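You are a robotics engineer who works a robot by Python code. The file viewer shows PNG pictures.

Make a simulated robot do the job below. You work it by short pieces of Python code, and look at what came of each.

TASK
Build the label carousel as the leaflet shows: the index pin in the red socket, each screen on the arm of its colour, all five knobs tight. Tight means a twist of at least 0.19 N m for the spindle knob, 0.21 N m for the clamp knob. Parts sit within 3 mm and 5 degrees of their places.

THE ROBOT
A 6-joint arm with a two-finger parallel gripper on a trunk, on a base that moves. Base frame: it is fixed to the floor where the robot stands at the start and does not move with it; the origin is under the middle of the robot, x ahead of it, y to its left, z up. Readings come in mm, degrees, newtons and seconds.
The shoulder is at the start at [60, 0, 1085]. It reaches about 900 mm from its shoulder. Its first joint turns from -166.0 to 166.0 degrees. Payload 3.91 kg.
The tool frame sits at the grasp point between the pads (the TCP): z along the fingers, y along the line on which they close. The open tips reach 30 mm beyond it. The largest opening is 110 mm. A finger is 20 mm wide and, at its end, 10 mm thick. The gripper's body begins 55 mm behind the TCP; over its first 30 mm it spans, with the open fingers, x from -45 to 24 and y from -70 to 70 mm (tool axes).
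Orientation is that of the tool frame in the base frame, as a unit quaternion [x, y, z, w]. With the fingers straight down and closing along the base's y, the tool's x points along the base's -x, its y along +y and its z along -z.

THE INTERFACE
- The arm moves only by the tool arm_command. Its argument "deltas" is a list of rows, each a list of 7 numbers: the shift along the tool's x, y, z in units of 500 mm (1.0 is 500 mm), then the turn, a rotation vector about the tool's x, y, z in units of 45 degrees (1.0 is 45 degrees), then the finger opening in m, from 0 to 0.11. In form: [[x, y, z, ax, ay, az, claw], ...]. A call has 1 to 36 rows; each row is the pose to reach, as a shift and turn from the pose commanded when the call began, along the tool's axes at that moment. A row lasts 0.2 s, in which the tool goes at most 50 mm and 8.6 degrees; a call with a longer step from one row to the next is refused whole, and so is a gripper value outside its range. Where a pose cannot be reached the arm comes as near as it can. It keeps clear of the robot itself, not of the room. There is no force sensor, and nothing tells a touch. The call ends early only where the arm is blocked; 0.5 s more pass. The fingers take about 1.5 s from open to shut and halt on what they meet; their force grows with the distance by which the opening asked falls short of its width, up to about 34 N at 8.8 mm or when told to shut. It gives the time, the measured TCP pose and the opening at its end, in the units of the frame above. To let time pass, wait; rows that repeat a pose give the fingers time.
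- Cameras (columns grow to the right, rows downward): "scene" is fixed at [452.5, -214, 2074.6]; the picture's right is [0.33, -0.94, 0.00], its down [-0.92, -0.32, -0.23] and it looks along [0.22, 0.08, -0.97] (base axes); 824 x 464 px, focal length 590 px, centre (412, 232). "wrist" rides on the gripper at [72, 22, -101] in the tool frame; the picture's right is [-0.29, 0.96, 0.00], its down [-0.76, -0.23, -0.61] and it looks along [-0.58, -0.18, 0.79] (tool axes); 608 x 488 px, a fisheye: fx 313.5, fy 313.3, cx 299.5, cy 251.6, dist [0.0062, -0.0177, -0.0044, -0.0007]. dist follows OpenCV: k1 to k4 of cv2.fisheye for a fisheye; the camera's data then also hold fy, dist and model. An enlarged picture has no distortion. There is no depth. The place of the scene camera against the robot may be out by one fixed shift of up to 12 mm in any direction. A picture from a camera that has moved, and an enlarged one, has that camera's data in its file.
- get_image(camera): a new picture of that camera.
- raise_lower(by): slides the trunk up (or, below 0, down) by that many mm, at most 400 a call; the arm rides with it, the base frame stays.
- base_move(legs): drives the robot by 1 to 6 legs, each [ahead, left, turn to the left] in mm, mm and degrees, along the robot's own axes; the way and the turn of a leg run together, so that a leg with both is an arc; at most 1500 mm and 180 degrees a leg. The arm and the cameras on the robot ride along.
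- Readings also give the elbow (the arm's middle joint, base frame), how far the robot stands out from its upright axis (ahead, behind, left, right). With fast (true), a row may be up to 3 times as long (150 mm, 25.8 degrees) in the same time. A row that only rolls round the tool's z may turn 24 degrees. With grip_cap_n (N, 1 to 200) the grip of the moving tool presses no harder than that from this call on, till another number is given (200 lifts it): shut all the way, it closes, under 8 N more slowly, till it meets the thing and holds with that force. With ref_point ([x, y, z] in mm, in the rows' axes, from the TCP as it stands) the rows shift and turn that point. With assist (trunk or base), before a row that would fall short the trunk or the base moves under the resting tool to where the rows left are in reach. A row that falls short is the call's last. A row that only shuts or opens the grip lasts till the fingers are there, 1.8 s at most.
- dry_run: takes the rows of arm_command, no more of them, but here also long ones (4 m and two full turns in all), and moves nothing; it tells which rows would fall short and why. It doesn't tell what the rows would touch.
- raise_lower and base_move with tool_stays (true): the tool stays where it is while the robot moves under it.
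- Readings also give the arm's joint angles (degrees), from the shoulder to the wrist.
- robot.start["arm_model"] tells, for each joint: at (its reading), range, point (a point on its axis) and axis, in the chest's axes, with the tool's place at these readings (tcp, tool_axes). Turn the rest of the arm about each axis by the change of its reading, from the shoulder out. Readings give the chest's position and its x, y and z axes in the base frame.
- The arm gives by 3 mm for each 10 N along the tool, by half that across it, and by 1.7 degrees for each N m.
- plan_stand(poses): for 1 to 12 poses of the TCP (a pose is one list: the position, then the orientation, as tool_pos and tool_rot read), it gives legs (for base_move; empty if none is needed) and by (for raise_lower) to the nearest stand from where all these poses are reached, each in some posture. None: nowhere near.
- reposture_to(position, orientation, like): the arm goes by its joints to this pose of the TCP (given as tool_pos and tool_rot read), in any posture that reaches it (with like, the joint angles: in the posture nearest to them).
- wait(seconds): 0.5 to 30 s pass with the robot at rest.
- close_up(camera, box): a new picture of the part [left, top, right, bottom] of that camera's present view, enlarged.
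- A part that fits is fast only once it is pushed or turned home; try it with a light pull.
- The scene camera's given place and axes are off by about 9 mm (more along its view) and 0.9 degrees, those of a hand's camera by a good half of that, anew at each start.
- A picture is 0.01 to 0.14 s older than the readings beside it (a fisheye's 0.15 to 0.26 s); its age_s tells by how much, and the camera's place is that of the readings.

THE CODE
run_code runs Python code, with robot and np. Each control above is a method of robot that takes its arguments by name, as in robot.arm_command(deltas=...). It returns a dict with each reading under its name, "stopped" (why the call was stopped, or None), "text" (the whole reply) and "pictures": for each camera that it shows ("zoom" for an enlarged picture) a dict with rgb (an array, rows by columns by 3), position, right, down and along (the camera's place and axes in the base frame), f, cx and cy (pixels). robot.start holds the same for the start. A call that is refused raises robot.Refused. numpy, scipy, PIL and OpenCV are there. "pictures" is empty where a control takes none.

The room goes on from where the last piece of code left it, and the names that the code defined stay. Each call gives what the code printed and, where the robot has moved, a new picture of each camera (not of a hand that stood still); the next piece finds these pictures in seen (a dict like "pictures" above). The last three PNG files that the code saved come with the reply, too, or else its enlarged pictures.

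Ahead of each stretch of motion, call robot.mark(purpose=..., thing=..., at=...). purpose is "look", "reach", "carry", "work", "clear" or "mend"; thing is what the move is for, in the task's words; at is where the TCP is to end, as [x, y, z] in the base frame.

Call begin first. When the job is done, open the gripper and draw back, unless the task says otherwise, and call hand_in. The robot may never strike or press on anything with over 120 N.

Request:
begin()

```text
The code runs in /workdir/runs/start0.
clock: 0.0
tool_pos: [362.5, -253.9, 1158.0]
tool_rot: [0.0, 1.0, 0.0, 0.0]
finger_gap: 109.6
joint angles: [40.1, 15.2, 0.0, 83.6, 0.0, 81.3, -40.1]
elbow: [112.6, -39.7, 1441.6]
trunk travel left (down, up): [-525.0, 65.0]
robot x, y, heading: [1.4, 1.1, 0.0]
stands out: [416.0, 296.0, 296.0, 324.0]
chest position: [0.5, -1.3, 1084.6]
chest axes: [[1.0, 0.0, -0.0003], [0.0, 1.0, 0.0], [0.0003, 0.0, 1.0]]
at 0 s; pictures: scene, wrist
```

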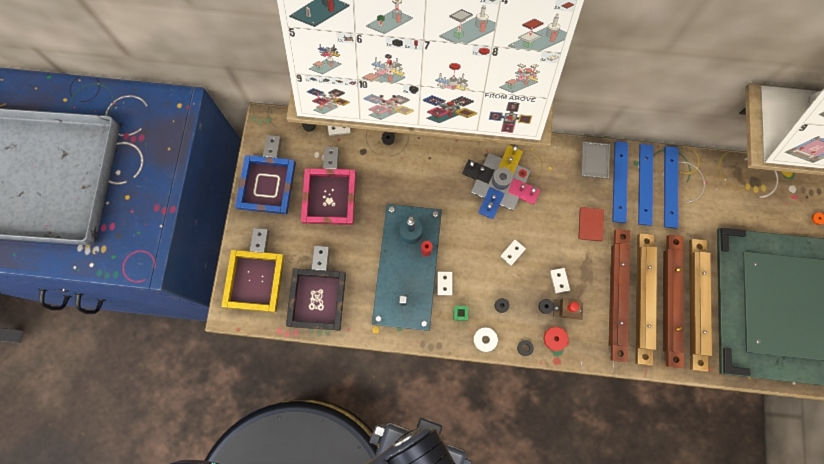

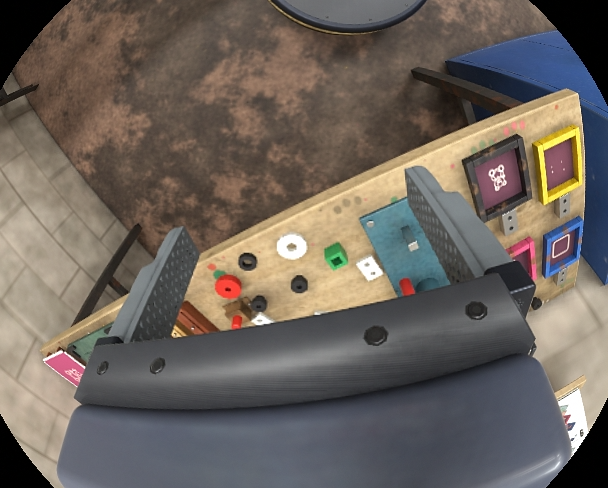

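```python
import json
from PIL import Image
print({k:(v if k not in('pictures',) else None) for k,v in robot.start.items()})
def cu(cam,box,name):
    r=robot.close_up(camera=cam,box=box)
    p=r['pictures']['zoom']
    Image.fromarray(p['rgb']).save(name)
    return p
z1=cu('scene',[270,0,590,150],'a.png')
print(z1['rgb'].shape,{k:v for k,v in z1.items() if k!='rgb'})
z2=cu('scene',[280,0,430,110],'b.png')
z3=cu('scene',[420,0,590,140],'c.png')
```

```text
{'stopped': None, 'text': 'clock: 0.0\ntool_pos: [362.5, -253.9, 1158.0]\ntool_rot: [0.0, 1.0, 0.0, 0.0]\nfinger_gap: 109.6\njoint angles: [40.1, 15.2, 0.0, 83.6, 0.0, 81.3, -40.1]\nelbow: [112.6, -39.7, 1441.6]\ntrunk travel left (down, up): [-525.0, 65.0]\nrobot x, y, heading: [1.4, 1.1, 0.0]\nstands out: [416.0, 296.0, 296.0, 324.0]\nchest position: [0.5, -1.3, 1084.6]\nchest axes: [[1.0, 0.0, -0.0003], [0.0, 1.0, 0.0], [0.0003, 0.0, 1.0]]', 'clock': 0.0, 'tool_pos': [362.5, -253.9, 1158.0], 'tool_rot': [0.0, 1.0, 0.0, 0.0], 'finger_gap': 109.6, 'joint angles': [40.1, 15.2, 0.0, 83.6, 0.0, 81.3, -40.1], 'elbow': [112.6, -39.7, 1441.6], 'trunk travel left (down, up)': [-525.0, 65.0], 'robot x, y, heading': [1.4, 1.1, 0.0], 'stands out': [416.0, 296.0, 296.0, 324.0], 'chest position': [0.5, -1.3, 1084.6], 'chest axes': [[1.0, 0.0, -0.0003], [0.0, 1.0, 0.0], [0.0003, 0.0, 1.0]], 'pictures': None, 'arm_model': {'at': [40.1, 15.17, 0.0, 83.56, 0.0, 81.27, -40.1], 'range': [[-164.0, 164.0], [-84.0, 118.0], [0.0, 0.0], [2.0, 152.0], [-164.0, 164.0], [-115.0, 115.0], [-172.0, 172.0]], 'point': [[59.7, 0.0, -165.5], [59.7, 0.0, 0.2], [81.5, -18.4, 105.6], [110.3, -42.6, 359.4], [188.1, -108.2, 313.4], [360.8, -253.6, 278.8], [360.9, -253.6, 208.8]], 'axis': [[0.0003, 0.0, -1.0], [0.6442, 0.7649, 0.0002], [0.0, 0.0, 0.0], [0.6442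, 0.7649, 0.0002], [0.7561, -0.6367, -0.1515], [0.6442, 0.7649, 0.0001], [0.0002, -0.0001, -1.0]], 'slides': [False, False, False, False, False, False, False], 'tcp': [360.9, -253.6, 73.8], 'tool_axes': [[-1.0, 0.0, -0.0002], [0.0, 1.0, -0.0001], [0.0002, -0.0001, -1.0]]}}
(464, 824, 3) {'position': array([ 452.5, -214. , 2074.6]), 'right': array([ 0.3289, -0.9443,  0.    ]), 'down': array([-0.918 , -0.3198, -0.2345]), 'along': array([ 0.2215,  0.0771, -0.9721]), 'f': 1519.9, 'cx': 365.6, 'cy': 597.4, 'age_s': 0.084}
at 0 s; pictures: a.png, b.png, c.png
```

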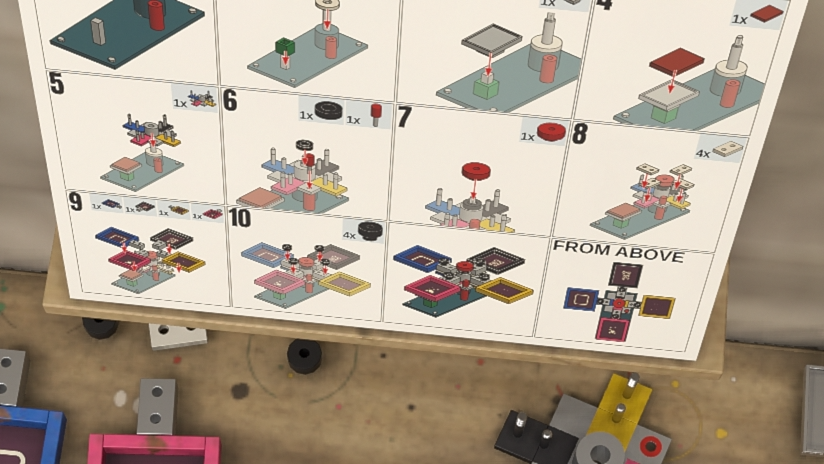

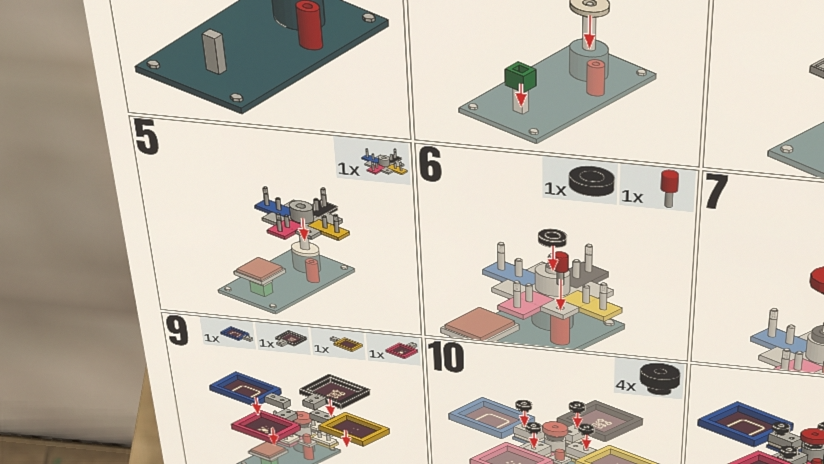

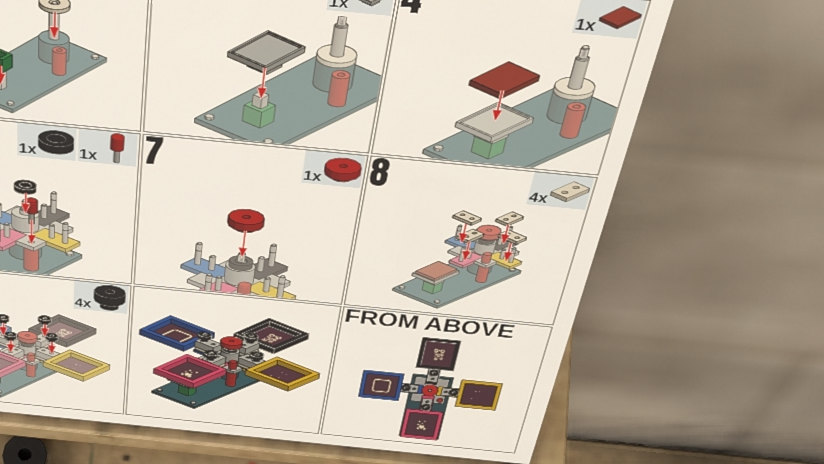

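```python
z=cu('scene',[285,0,425,40],'a.png')
z=cu('scene',[420,0,580,55],'b.png')
z=cu('scene',[355,30,490,90],'c.png')
```

```text
at 0 s; pictures: a.png, b.png, c.png
```

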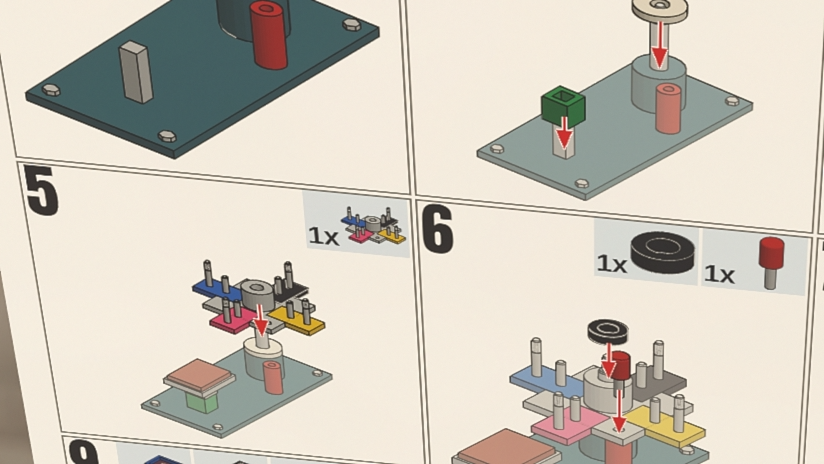

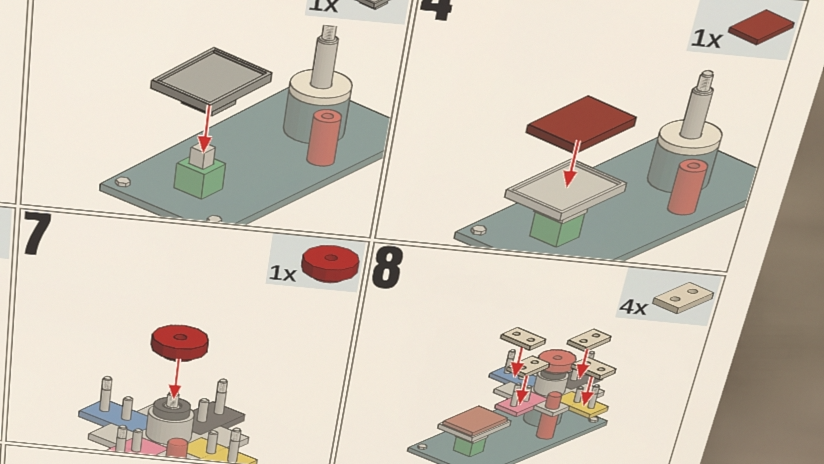

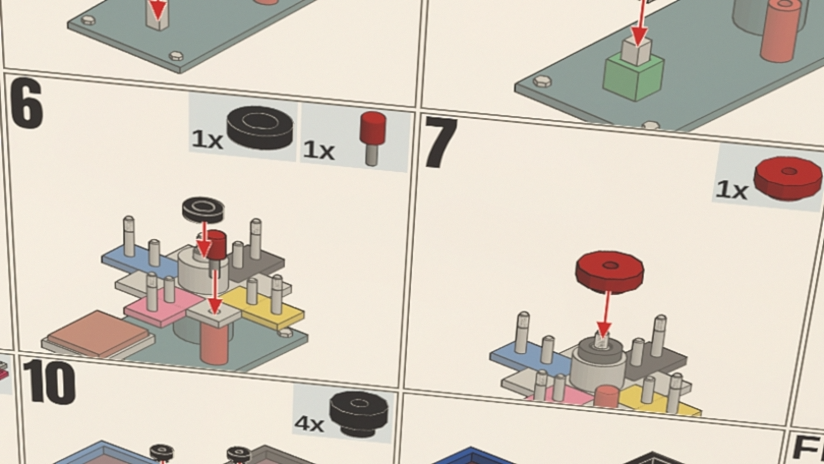

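```python
z=cu('scene',[290,65,427,125],'a.png')
z=cu('scene',[415,80,552,140],'b.png')
z=cu('scene',[430,40,567,105],'c.png')
```

```text
at 0 s; pictures: a.png, b.png, c.png
```

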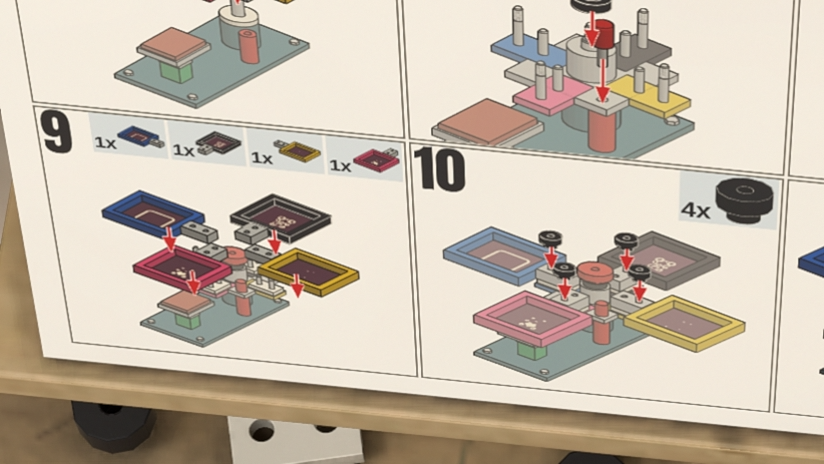

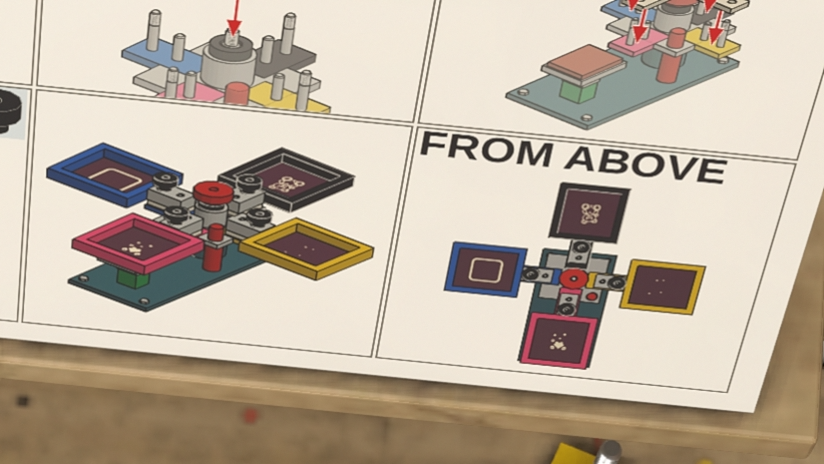

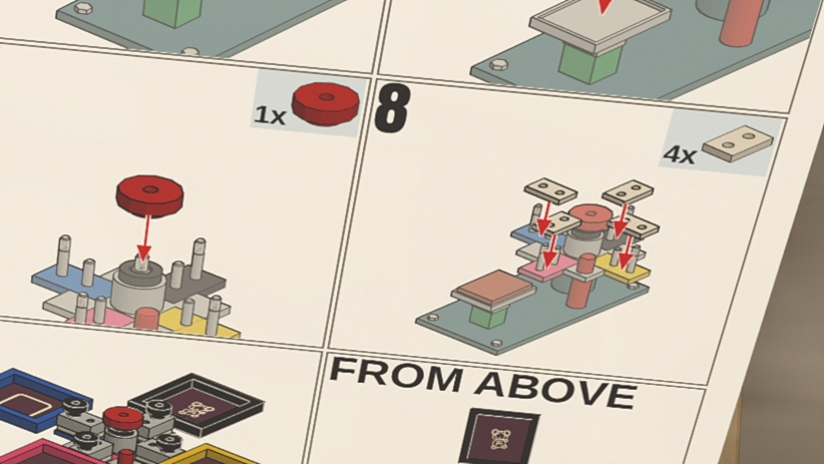

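```python
z=cu('scene',[210,110,400,340],'a.png')
z=cu('scene',[360,190,610,370],'b.png')
z=cu('scene',[440,125,630,245],'c.png')
```

```text
at 0 s; pictures: a.png, b.png, c.png
```

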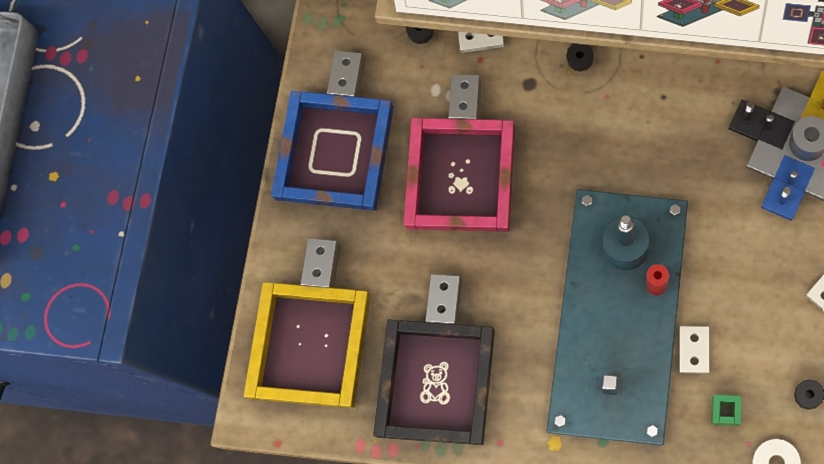

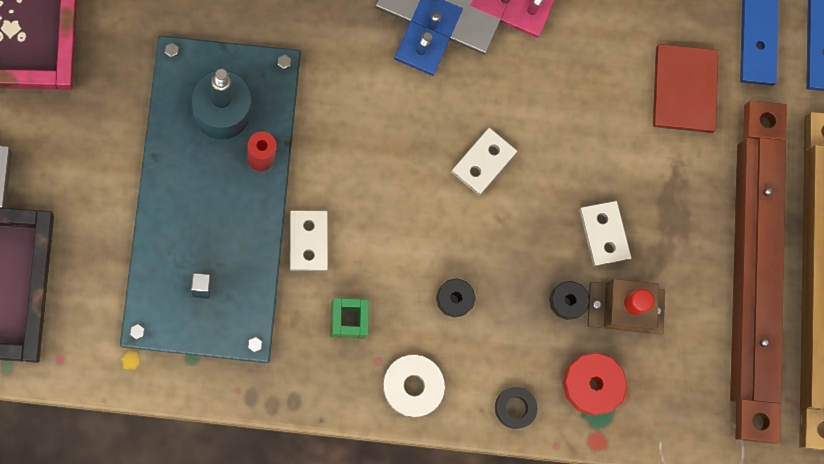

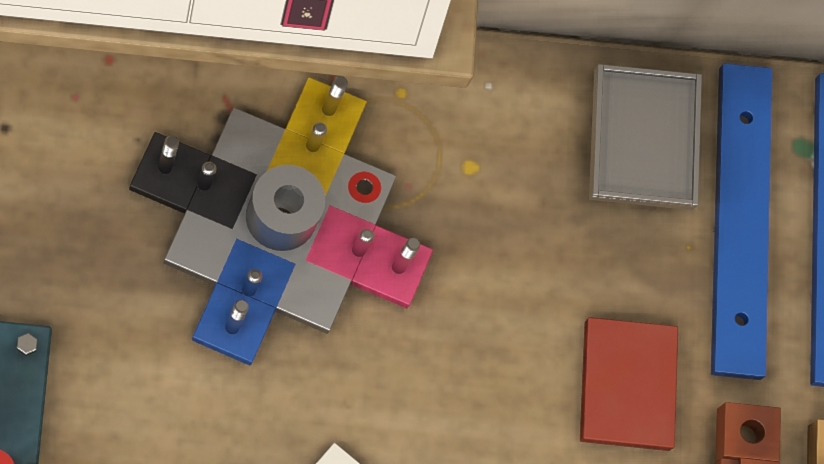

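```python
import cv2, pickle
from scipy.spatial.transform import Rotation as Rot
from scipy.optimize import least_squares
S0=robot.get_image(camera='scene')['pictures']['scene']
r=robot.get_image(camera='wrist'); W0=r['pictures']['wrist']
print({k:v for k,v in W0.items() if k!='rgb'})
print({k:v for k,v in S0.items() if k!='rgb'})
print({k:v for k,v in r.items() if k not in('pictures',)})
zw1=cu('wrist',[200,200,440,340],'a.png')
print({k:v for k,v in zw1.items() if k!='rgb'}, zw1['rgb'].shape)
zw2=cu('wrist',[440,100,600,320],'b.png')
print({k:v for k,v in zw2.items() if k!='rgb'})
```

```text
{'position': array([ 289. , -232.7, 1260.7]), 'right': array([2.902e-01, 9.570e-01, 2.000e-04]), 'down': array([ 0.7605, -0.2307,  0.6071]), 'along': array([ 0.581 , -0.176 , -0.7946]), 'f': 313.5, 'cx': 299.5, 'cy': 251.6, 'fy': 313.3, 'dist': array([ 0.0062, -0.0177, -0.0044, -0.0007]), 'model': 'fisheye', 'age_s': 0.181}
{'position': array([ 452.5, -214. , 2074.6]), 'right': array([ 0.3289, -0.9443,  0.    ]), 'down': array([-0.918 , -0.3198, -0.2345]), 'along': array([ 0.2215,  0.0771, -0.9721]), 'f': 590.3, 'cx': 412.0, 'cy': 232.0, 'age_s': 0.084}
{'stopped': None, 'text': 'taken', 'taken': ''}
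{'position': array([ 289. , -232.7, 1260.7]), 'right': array([2.902e-01, 9.570e-01, 2.000e-04]), 'down': array([ 0.7605, -0.2307,  0.6071]), 'along': array([ 0.581 , -0.176 , -0.7946]), 'f': 730.1, 'cx': 246.4, 'cy': 255.0, 'age_s': 0.181} (608, 608, 3)
{'position': array([ 289. , -232.7, 1260.7]), 'right': array([2.902e-01, 9.570e-01, 2.000e-04]), 'down': array([ 0.7605, -0.2307,  0.6071]), 'along': array([ 0.581 , -0.176 , -0.7946]), 'f': 470.2, 'cx': -227.5, 'cy': 433.5, 'age_s': 0.181}
at 0 s; pictures: a.png, b.png
```

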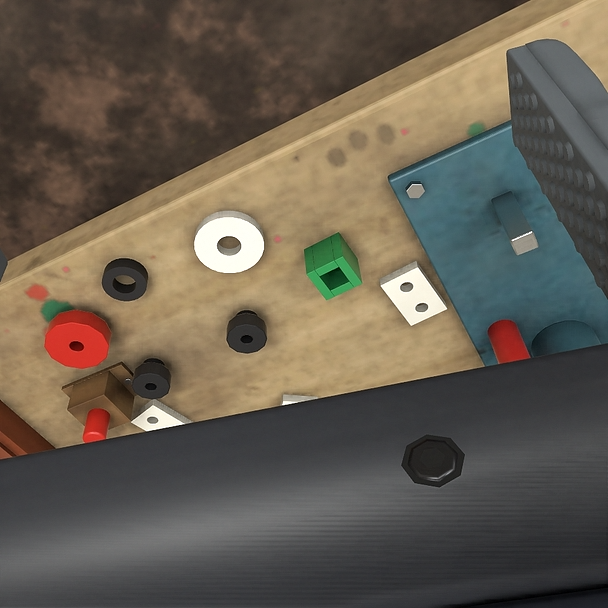

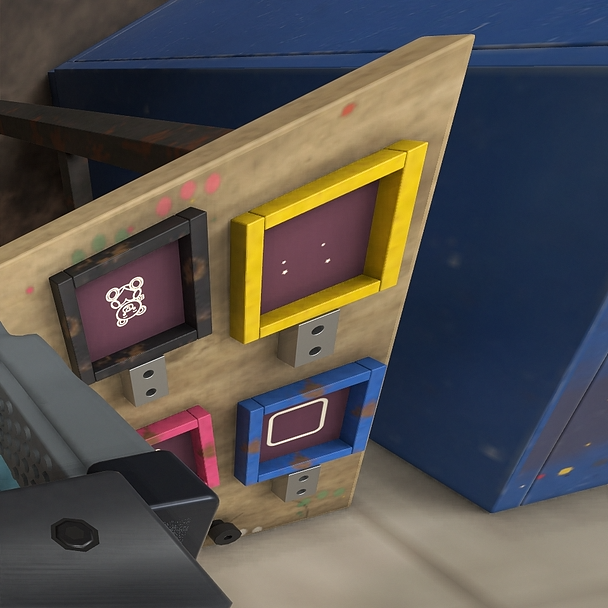

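```python
lib = r'''
import numpy as np, cv2, pickle
from PIL import Image, ImageDraw
from scipy.spatial.transform import Rotation as Rot
from scipy.optimize import least_squares
def camR(p):
    R=np.array([p['right'],p['down'],p['along']],float)
    u,s,vt=np.linalg.svd(R); return u@vt
def ray(p,u,v):
    x=(u-p['cx'])/p['f']; y=(v-p['cy'])/p.get('fy',p['f'])
    if p.get('model')=='fisheye':
        td=np.hypot(x,y); t=td; k=p['dist']
        for _ in range(20):
            t=td/(1+k[0]*t**2+k[1]*t**4+k[2]*t**6+k[3]*t**8)
        d=np.array([np.sin(t)*x/max(td,1e-9),np.sin(t)*y/max(td,1e-9),np.cos(t)])
    else:
        d=np.array([x,y,1.]); d/=np.linalg.norm(d)
    return camR(p).T@d
def proj(p,P):
    P=np.asarray(P,float); c=(P-p['position'])@camR(p).T
    if p.get('model')=='fisheye':
        rr=np.hypot(c[...,0],c[...,1]); t=np.arctan2(rr,c[...,2]); k=p['dist']
        td=t*(1+k[0]*t**2+k[1]*t**4+k[2]*t**6+k[3]*t**8)
        x=td*c[...,0]/np.maximum(rr,1e-9); y=td*c[...,1]/np.maximum(rr,1e-9)
    else:
        x=c[...,0]/c[...,2]; y=c[...,1]/c[...,2]
    return np.stack([x*p['f']+p['cx'],y*p.get('fy',p['f'])+p['cy']],-1)
def onz(p,u,v,z):
    d=ray(p,u,v); o=np.array(p['position'],float); return o+d*(z-o[2])/d[2]
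def tri(obs):
    A=np.zeros((3,3));b=np.zeros(3)
    for p,u,v in obs:
        d=ray(p,u,v); M=np.eye(3)-np.outer(d,d); A+=M; b+=M@p['position']
    X=np.linalg.solve(A,b)
    e=[np.linalg.norm(np.cross(ray(p,u,v),X-p['position'])) for p,u,v in obs]
    return X,np.round(e,2)
'''
open('lib.py','w').write(lib); exec(lib)
np.set_printoptions(precision=2,suppress=True,linewidth=160)
zs1=cu('scene',[360,190,610,370],'b.png')
zs2=cu('scene',[210,110,400,340],'c.png')
pts={'white washer':((414,385),(229,244)),'black washer':((516,407),(125,281)),'red knob':((596,383),(77,345)),
'knob1':((456,297),(246,338)),'knob2':((570,299),(151,385)),'post top':((201,282),(525,243)),'bolt':((255,344),(415,190)),
'sp h1':((309,255),(406,287)),'sp h2':((309,225),(421,307)),'green':((350,317),(336,277)),'dot':((378,362),(277,240)),'dot2':((237,391),(405,131)),'dot3':((556,446),(66,269))}
for k,(a,b) in pts.items():
    print(k,*tri([(zs1,*a),(zw1,*b)]))
pts={'ytab1':((317,272),(318,330)),'ytab2':((320,250),(315,351)),'ktab1':((441,308),(149,374)),'ktab2':((443,286),(151,392)),'dot':((278,443),(348,109)),'corner':((211,445),(473,36))}
for k,(a,b) in pts.items():
    print(k,*tri([(zs2,*a),(zw2,*b)]))
```

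```text
white washer [ 567.05 -330.82  863.08] [1.51 1.51]
black washer [ 577.56 -411.52  861.5 ] [1.59 1.59]
red knob [ 614.34 -462.98  874.46] [1.53 1.53]
knob1 [ 641.42 -340.69  877.31] [0.87 0.87]
knob2 [ 670.03 -426.02  874.84] [1.07 1.07]
post top [ 582.29 -149.88  913.42] [0.48 0.48]
bolt [ 555.01 -203.44  871.82] [0.77 0.77]
sp h1 [ 636.21 -221.44  867.3 ] [0.56 0.56]
sp h2 [ 659.42 -213.95  865.7 ] [0.4 0.4]
green [ 598.03 -265.86  885.52] [1.5 1.5]
dot [ 574.79 -298.96  861.11] [1.33 1.33]
dot2 [ 516.49 -201.99  864.22] [0.68 0.68]
dot3 [ 560.08 -450.71  854.38] [1.82 1.82]
ytab1 [594.91 171.63 881.03] [1.67 1.67]
ytab2 [617.64 177.42 880.84] [2.07 2.07]
ktab1 [601.2   38.3  880.77] [1.01 1.01]
ktab2 [623.51  44.34 880.35] [1.52 1.52]
dot [421.95 146.34 863.7 ] [2.04 2.04]
corner [399.08 209.21 862.47] [3.23 3.23]
at 0 s; pictures: b.png, c.png
```

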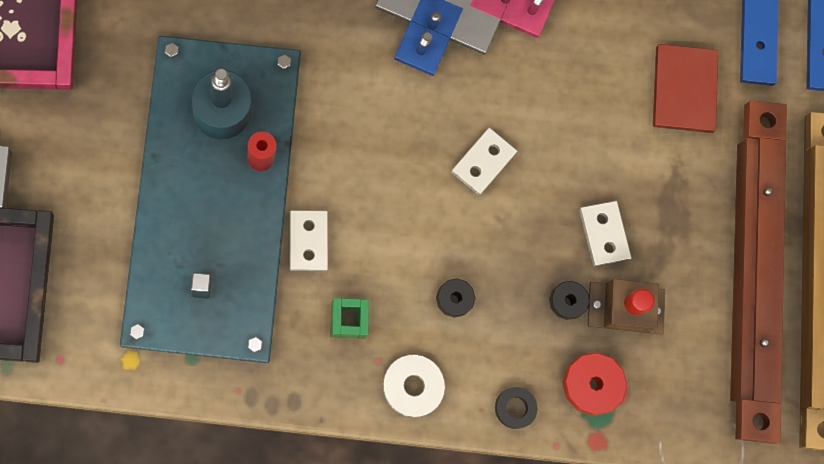

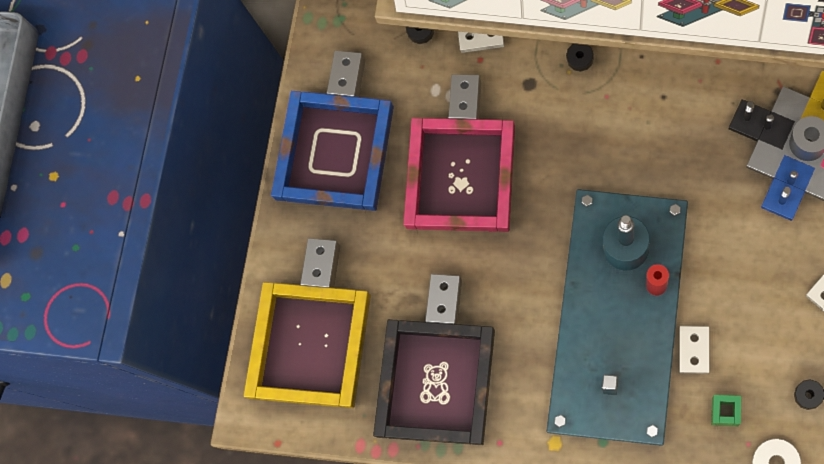

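```python
lib2=r'''
def ortho(ps,z,x0,x1,y0,y1,s=2.0,grid=50,name=None):
    # picture: up = +x, left = +y
    xs=np.arange(x1,x0,-1/s); ys=np.arange(y1,y0,-1/s)
    X,Y=np.meshgrid(xs,ys,indexing='ij'); P=np.stack([X,Y,np.full_like(X,z)],-1)
    out=np.zeros(X.shape+(3,),np.uint8)
    for p in ps:
        uv=proj(p,P).astype(np.float32); h,w=p['rgb'].shape[:2]
        m=(uv[...,0]>=0)&(uv[...,0]<w-1)&(uv[...,1]>=0)&(uv[...,1]<h-1)&(((P-p['position'])@camR(p)[2])>0)
        im=cv2.remap(p['rgb'],uv[...,0],uv[...,1],cv2.INTER_CUBIC); out[m]=im[m]
    I=Image.fromarray(out)
    if grid:
        d=ImageDraw.Draw(I,'RGBA')
        for x in np.arange(np.ceil(x0/grid)*grid,x1,grid):
            v=(x1-x)*s; d.line([(0,v),(I.width,v)],fill=(0,255,255,70)); d.text((2,v),str(int(x)),fill=(255,255,0))
        for y in np.arange(np.ceil(y0/grid)*grid,y1,grid):
            u=(y1-y)*s; d.line([(u,0),(u,I.height)],fill=(0,255,255,70)); d.text((u+2,2),str(int(y)),fill=(255,255,0))
    if name: I.save(name)
    return I
'''
open('lib2.py','w').write(lib2); exec(lib2)
tiles=[]
for l in range(190,640,130):
    for t in range(95,380,72):
        tiles.append(robot.close_up(camera='scene',box=[l,t,l+138,t+78])['pictures']['zoom'])
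T0=tiles
I=ortho([S0]+tiles,860,350,1100,-600,320,s=1.5,name='a.png')
```

```text
at 0 s; pictures: a.png
```

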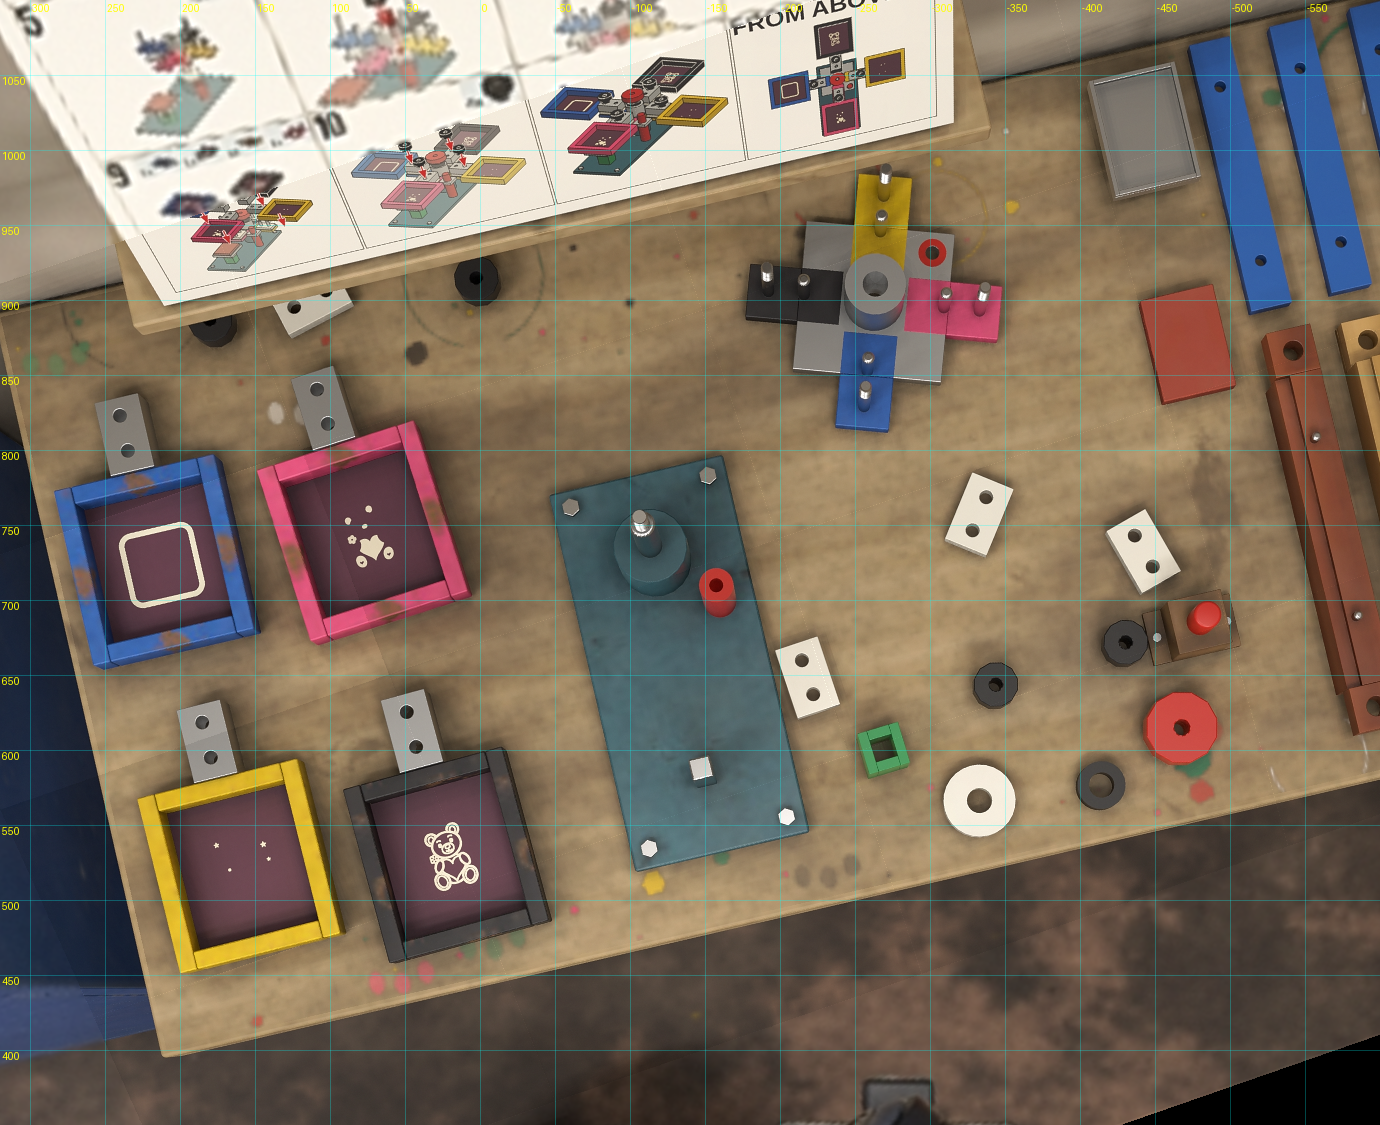

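```python
zw3=cu('wrist',[530,360,608,450],'a.png')
print({k:v for k,v in zw3.items() if k!='rgb'})
zs3=cu('scene',[235,70,405,165],'b.png')
z=cu('scene',[180,330,500,464],'c.png')
```

```text
{'position': array([ 289. , -232.7, 1260.7]), 'right': array([0.29, 0.96, 0.  ]), 'down': array([ 0.76, -0.23,  0.61]), 'along': array([ 0.58, -0.18, -0.79]), 'f': 359.5, 'cx': -163.2, 'cy': -163.2, 'age_s': 0.181}
at 0 s; pictures: a.png, b.png, c.png
```

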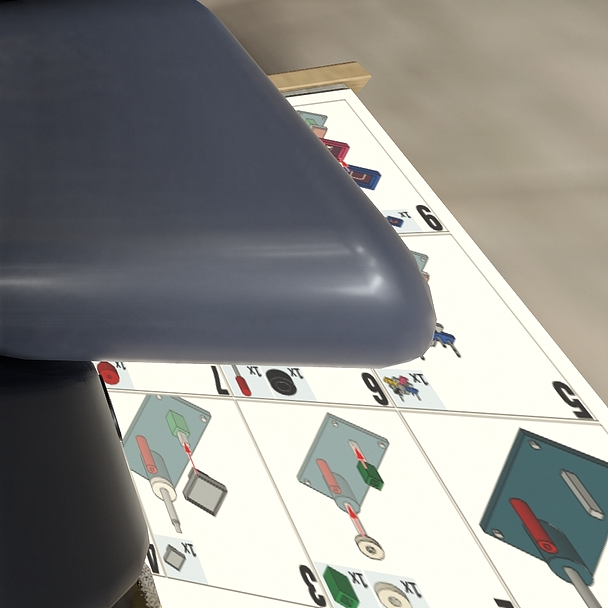

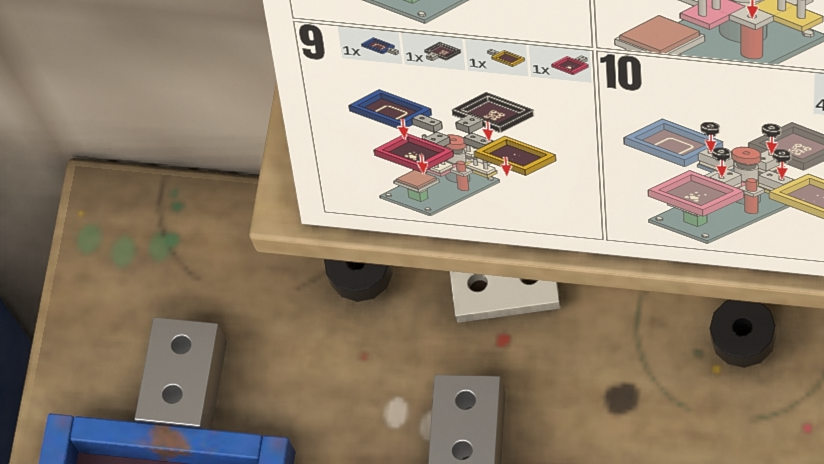

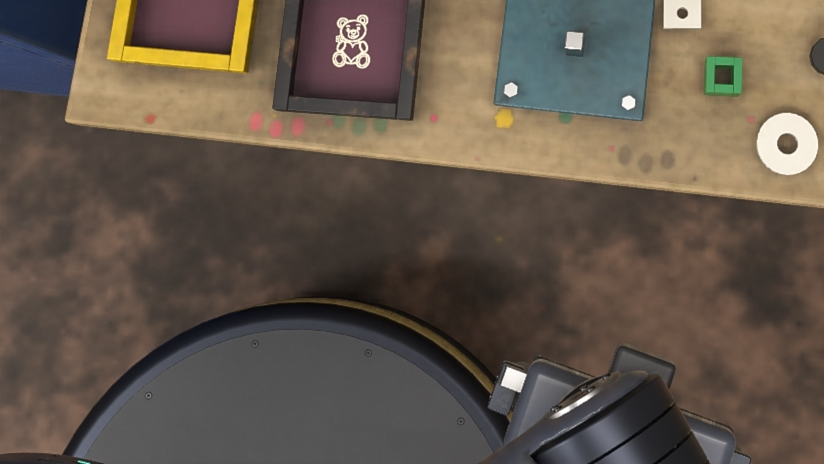

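```python
for nm,box in (('a.png',[520,400,600,488]),('b.png',[500,430,580,488]),):
    try:
        z=cu('wrist',box,nm); print({k:v for k,v in z.items() if k in('f','cx','cy')})
        Image.fromarray(z['rgb'][::-1,::-1]).save(nm)
    except Exception as e: print(e)
print('ledge corner top',tri([(zs3,251,236),(zw3,372,76)]))
print('ledge corner bottom',tri([(zs3,256,251),(zw3,358,61)]))
print('paper corner',tri([(zs3,302,224),(zw3,350,89)]))
print('frame corner',tri([(zs3,325,211),(zw3,345,100)]))
print('frame corner 5/9',tri([(zs3,294,21),(zw3,451,235)]))
```

```text
{'f': 404.3, 'cx': -259.2, 'cy': -259.2}
{'f': 444.4, 'cx': -345.3, 'cy': -345.3}
ledge corner top (array([ 787.36,  128.94, 1132.51]), array([1.89, 1.89]))
ledge corner bottom (array([ 786.82,  129.58, 1120.36]), array([1.8, 1.8]))
paper corner (array([ 795.63,  110.98, 1138.49]), array([2.41, 2.41]))
frame corner (array([ 800.4 ,  103.  , 1145.03]), array([2.28, 2.28]))
frame corner 5/9 (array([ 829.07,  109.05, 1226.55]), array([2.61, 2.61]))
at 0 s; pictures: a.png, b.png
```

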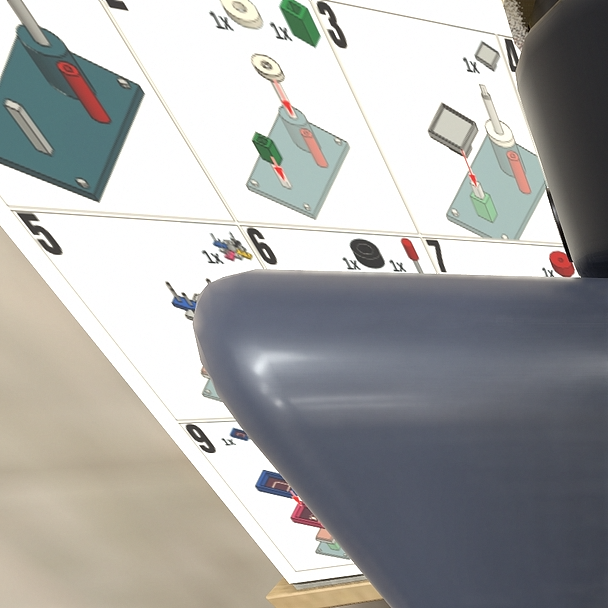

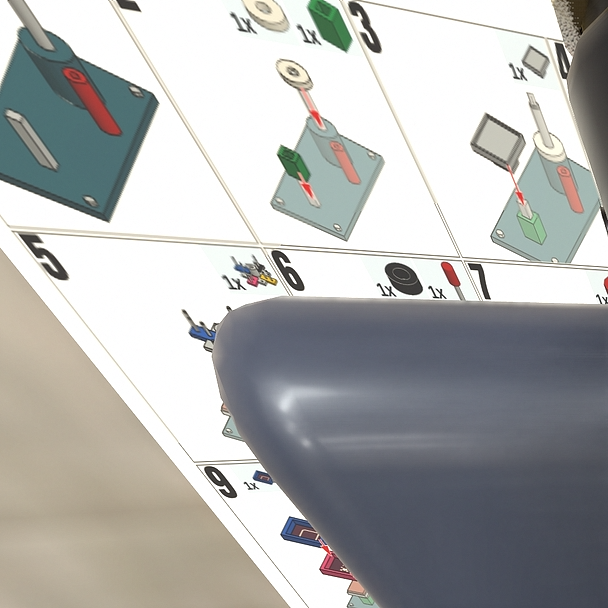

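```python
for nm,box in (('a.png',[300,0,520,20]),('b.png',[380,0,608,200]),):
    try:
        z=cu('wrist',box,nm); print({k:v for k,v in z.items() if k in('f','cx','cy')})
    except Exception as e: print(e)
zs4=cu('scene',[500,90,640,170],'c.png')
th=np.radians(12.8); n=np.array([np.cos(th),np.sin(th),0]); l=np.array([-np.sin(th),np.cos(th),0])
```

```text
{'f': 473.2, 'cx': -1.0, 'cy': 867.9}
{'f': 307.9, 'cx': -52.4, 'cy': 660.1}
at 0 s; pictures: a.png, b.png, c.png
```

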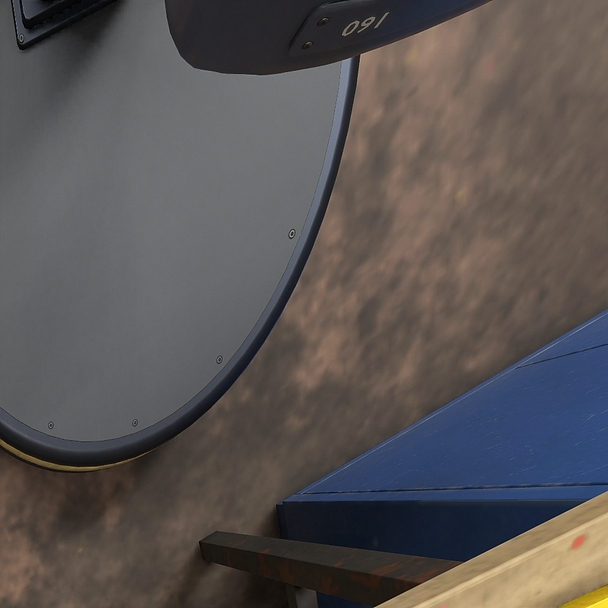

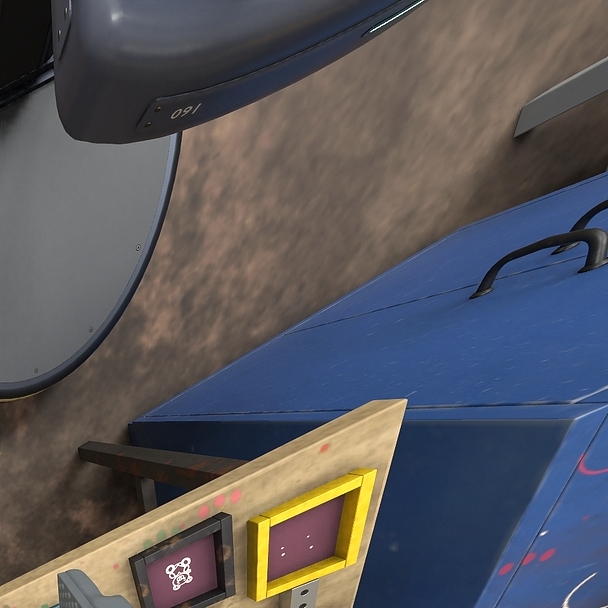

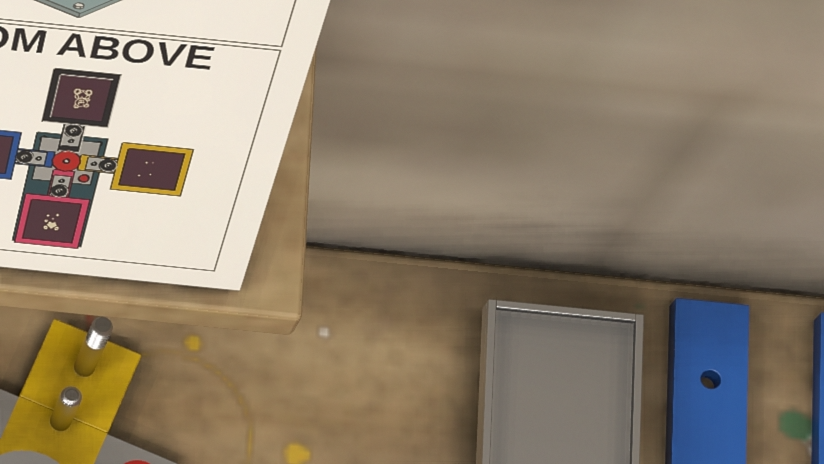

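```python
for nm,box in (('a.png',[150,0,520,20]),('b.png',[30,0,580,20]),):
    try:
        z=cu('wrist',box,nm); print({k:v for k,v in z.items() if k in('f','cx','cy')})
        if nm=='a.png': za=z
        else: zb=z
    except Exception as e: print(e)
def dl(P): P=np.asarray(P); return np.array([P@n,P@l,P[2]])
print('ledge right',dl(onz(zs4,301,319,1132)), 'left',dl(onz(zs3,251,236,1132)))
print('table back',dl(onz(zs4,307,247,860)),dl(onz(zs3,68,163,860)))
print('ledge back',dl(onz(zs4,314,65,1132)),dl(onz(zs3,275,90,1132)))
```

```text
{'f': 304.9, 'cx': 215.5, 'cy': 653.7}
{'f': 141.7, 'cx': 303.8, 'cy': 303.8}
ledge right [ 797.7  -501.64 1132.  ] left [ 795.97  -46.76 1132.  ]
table back [ 943.71 -557.86  860.  ] [938.47 118.57 860.  ]
ledge back [ 879.2  -500.91 1132.  ] [ 852.98  -46.22 1132.  ]
at 0 s; pictures: a.png, b.png
```

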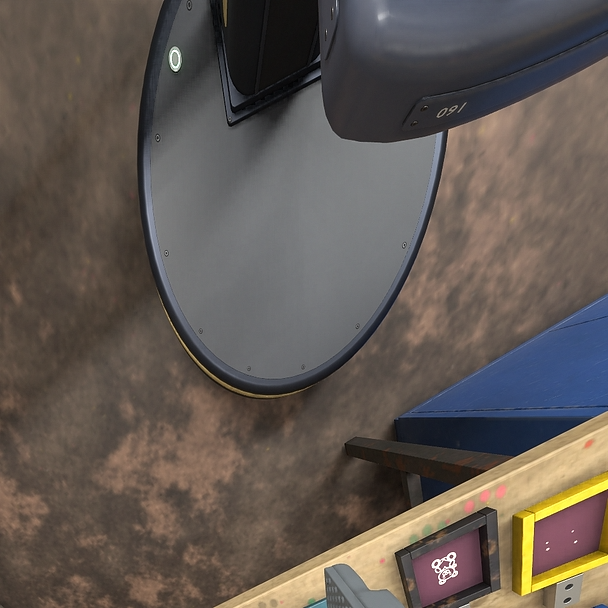

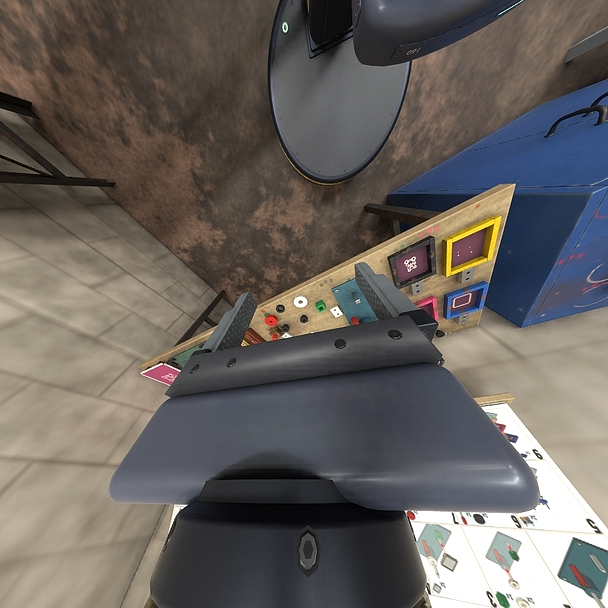

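```python
print('legs',dl(onz(zb,222,291,0)),dl(onz(zb,366,208,0)),dl(onz(zb,113,183,0)))
for (u,v) in ((340,140),(325,110),(440,132)):
    print([onz(za,u,v,z).round() for z in (700,800,900,950)])
print('base top edge',[onz(za,262,395,z).round() for z in (200,300,400)])
def Rtool(yaw,tilt=0.0):
    # yaw: CCW about base z from start orientation; tilt: fingers lean toward the hand's forward direction
    R0=np.diag([-1.,1,-1])
    return Rot.from_euler('z',yaw,degrees=True).as_matrix()@Rot.from_euler('y',-tilt,degrees=True).as_matrix()@R0
print(Rtool(0,30))
def W(d,ll,z): return d*n+ll*l+np.array([0,0,z])
poses=[list(W(882,-652,905))+list(Rot.from_matrix(Rtool(12.8,15)).as_quat()),
list(W(839,50,900))+list(Rot.from_matrix(Rtool(12.8,0)).as_quat()),
list(W(480,-448,890))+list(Rot.from_matrix(Rtool(12.8,0)).as_quat()),
list(W(880,-22,890))+list(Rot.from_matrix(Rtool(12.8,45)).as_quat())]
r=robot.plan_stand(poses=[[float(x) for x in p] for p in poses]); print(r)
```

```text
legs [  496.57 -1428.21     0.  ] [521.19  72.15   0.  ] [ -468.56 -1381.14     0.  ]
[array([110., -47., 700.]), array([142., -80., 800.]), array([ 174., -113.,  900.]), array([ 190., -130.,  950.])]
[array([ 89., -60., 700.]), array([124., -91., 800.]), array([ 160., -121.,  900.]), array([ 178., -137.,  950.])]
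[array([134.,  50., 700.]), array([162.,  -1., 800.]), array([189., -51., 900.]), array([203., -76., 950.])]
base top edge [array([273., -99., 200.]), array([ 274., -111.,  300.]), array([ 276., -124.,  400.])]
[[-0.87  0.    0.5 ]
 [ 0.    1.    0.  ]
 [-0.5   0.   -0.87]]
{'stopped': None, 'text': 'legs: [[450.0, -225.0, 0.0], [0.0, 0.0, 15.0]]\nby: -200.0', 'legs': [[450.0, -225.0, 0.0], [0.0, 0.0, 15.0]], 'by': -200.0, 'pictures': {}}
at 0 s; pictures: scene, wrist
```

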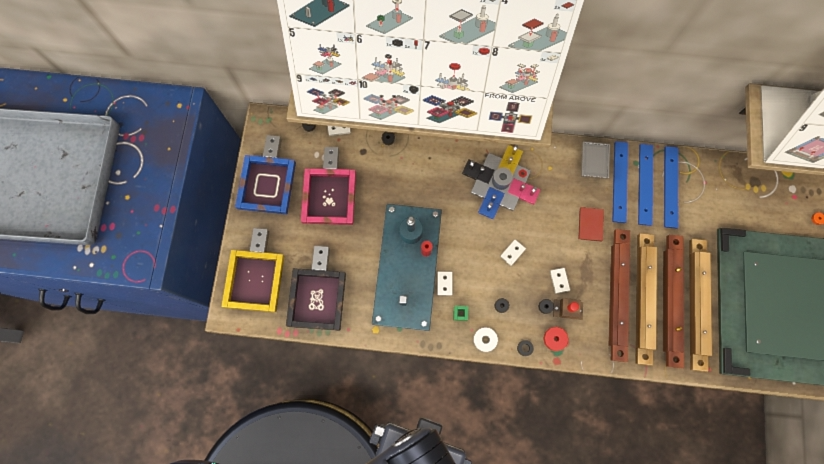

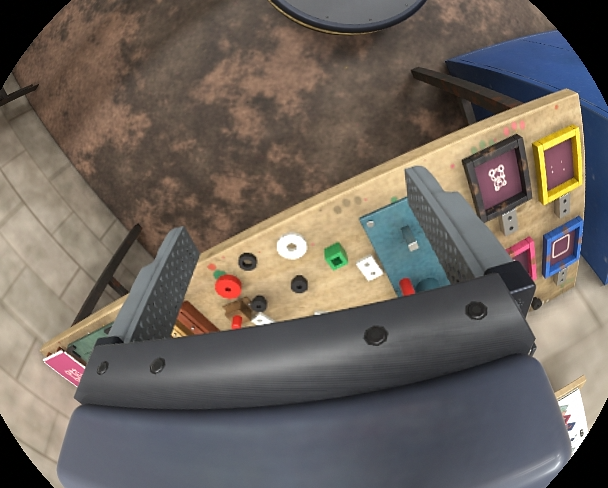

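```python
lib3=r'''
def Rtool(yaw,tilt=0.0):
    R0=np.diag([-1.,1,-1])
    return Rot.from_euler('z',yaw,degrees=True).as_matrix()@Rot.from_euler('y',-tilt,degrees=True).as_matrix()@R0
def row(p0,R0,p,R,g):
    return [float(x) for x in list(R0.T@(np.asarray(p)-p0)/500)+list(Rot.from_matrix(R0.T@R).as_rotvec(degrees=True)/45)+[g/1000]]
'''
open('lib3.py','w').write(lib3); exec(lib3)
p0=np.array(robot.start['tool_pos']); R0=Rot.from_quat(robot.start['tool_rot']).as_matrix()
for sd,sl in ((200,-310),(240,-310)):
    b=W(sd,sl,0); print('stand',b)
    for nm,P,yaw,t in (('tray',W(882,-652,905),12.8,15),('blue',W(839,50,900),12.8,0),('ww',W(480,-448,890),12.8,0),('kA',W(880,-22,890),12.8,45),('pad',W(744,-651,890),12.8,0)):
        r=robot.dry_run(deltas=[row(p0,R0,P-b,Rtool(yaw,t),60)])
        print(nm,r['text'])
```

```text
stand [ 263.71 -257.99    0.  ]
tray every row is in reach
blue every row is in reach
ww every row is in reach
kA every row is in reach
pad every row is in reach
stand [ 302.72 -249.12    0.  ]
tray every row is in reach
blue every row is in reach
ww every row is in reach
kA every row is in reach
pad every row is in reach
at 0 s; pictures: scene, wrist
```

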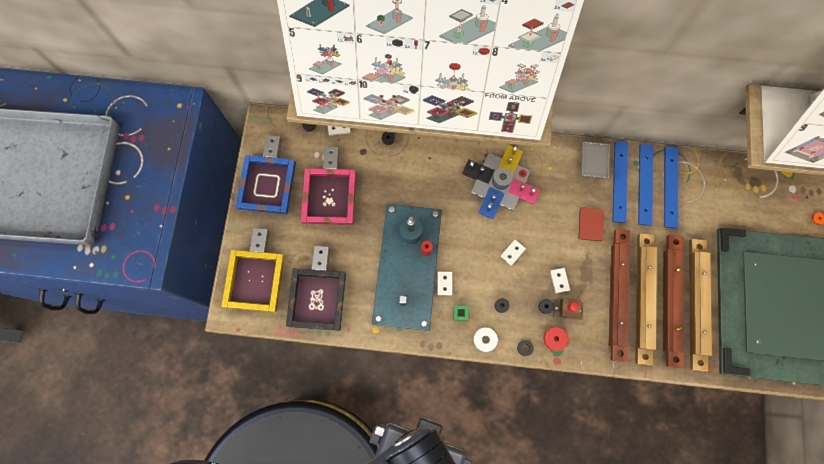

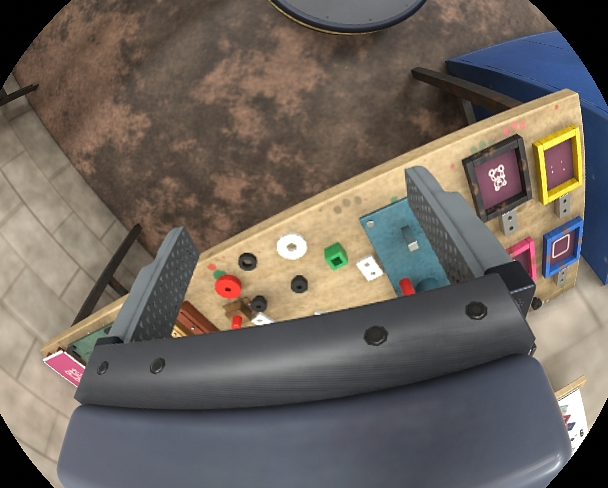

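```python
views=[]
def rd(r): return {k:r[k] for k in r if k not in('pictures','text')}
LAST=rd(robot.start)
def snap(tag,boxes=((130,60,330,260),(300,60,500,260),(130,200,330,400),(300,200,500,400))):
    pics=[robot.get_image(camera='wrist')['pictures']['wrist']]
    for b in boxes: pics.append(robot.close_up(camera='wrist',box=list(b))['pictures']['zoom'])
    v={'tag':tag,'rd':dict(LAST),'pics':pics}; views.append(v); return v
v=snap('start',((190,220,310,340),(290,190,410,310),(440,110,590,260),(470,200,600,330)))
pickle.dump((S0,T0,views),open('data0.pkl','wb'))
robot.mark(purpose='reach',thing='green sleeve',at=[626,-512,1158])
r=robot.base_move(legs=[[264,-258,0]]); LAST=rd(r); print(r['text'])
```

```text
clock: 2.4
tool_pos: [624.5, -508.7, 1158.9]
tool_rot: [-0.002, 1.0, 0.0, 0.0]
finger_gap: 109.6
joint angles: [40.1, 15.2, 0.0, 83.5, 0.0, 81.3, -40.1]
elbow: [373.8, -300.3, 1444.5]
trunk travel left (down, up): [-525.0, 65.0]
robot x, y, heading: [261.5, -254.8, 0.1]
stands out: [416.0, 296.0, 296.0, 323.0]
chest position: [261.9, -257.3, 1084.9]
chest axes: [[1.0, 0.0033, 0.0], [-0.0033, 1.0, -0.0003], [0.0, 0.0003, 1.0]]
at 2 s; pictures: scene, wrist, 061_zoom.png, 062_zoom.png, 063_zoom.png
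```

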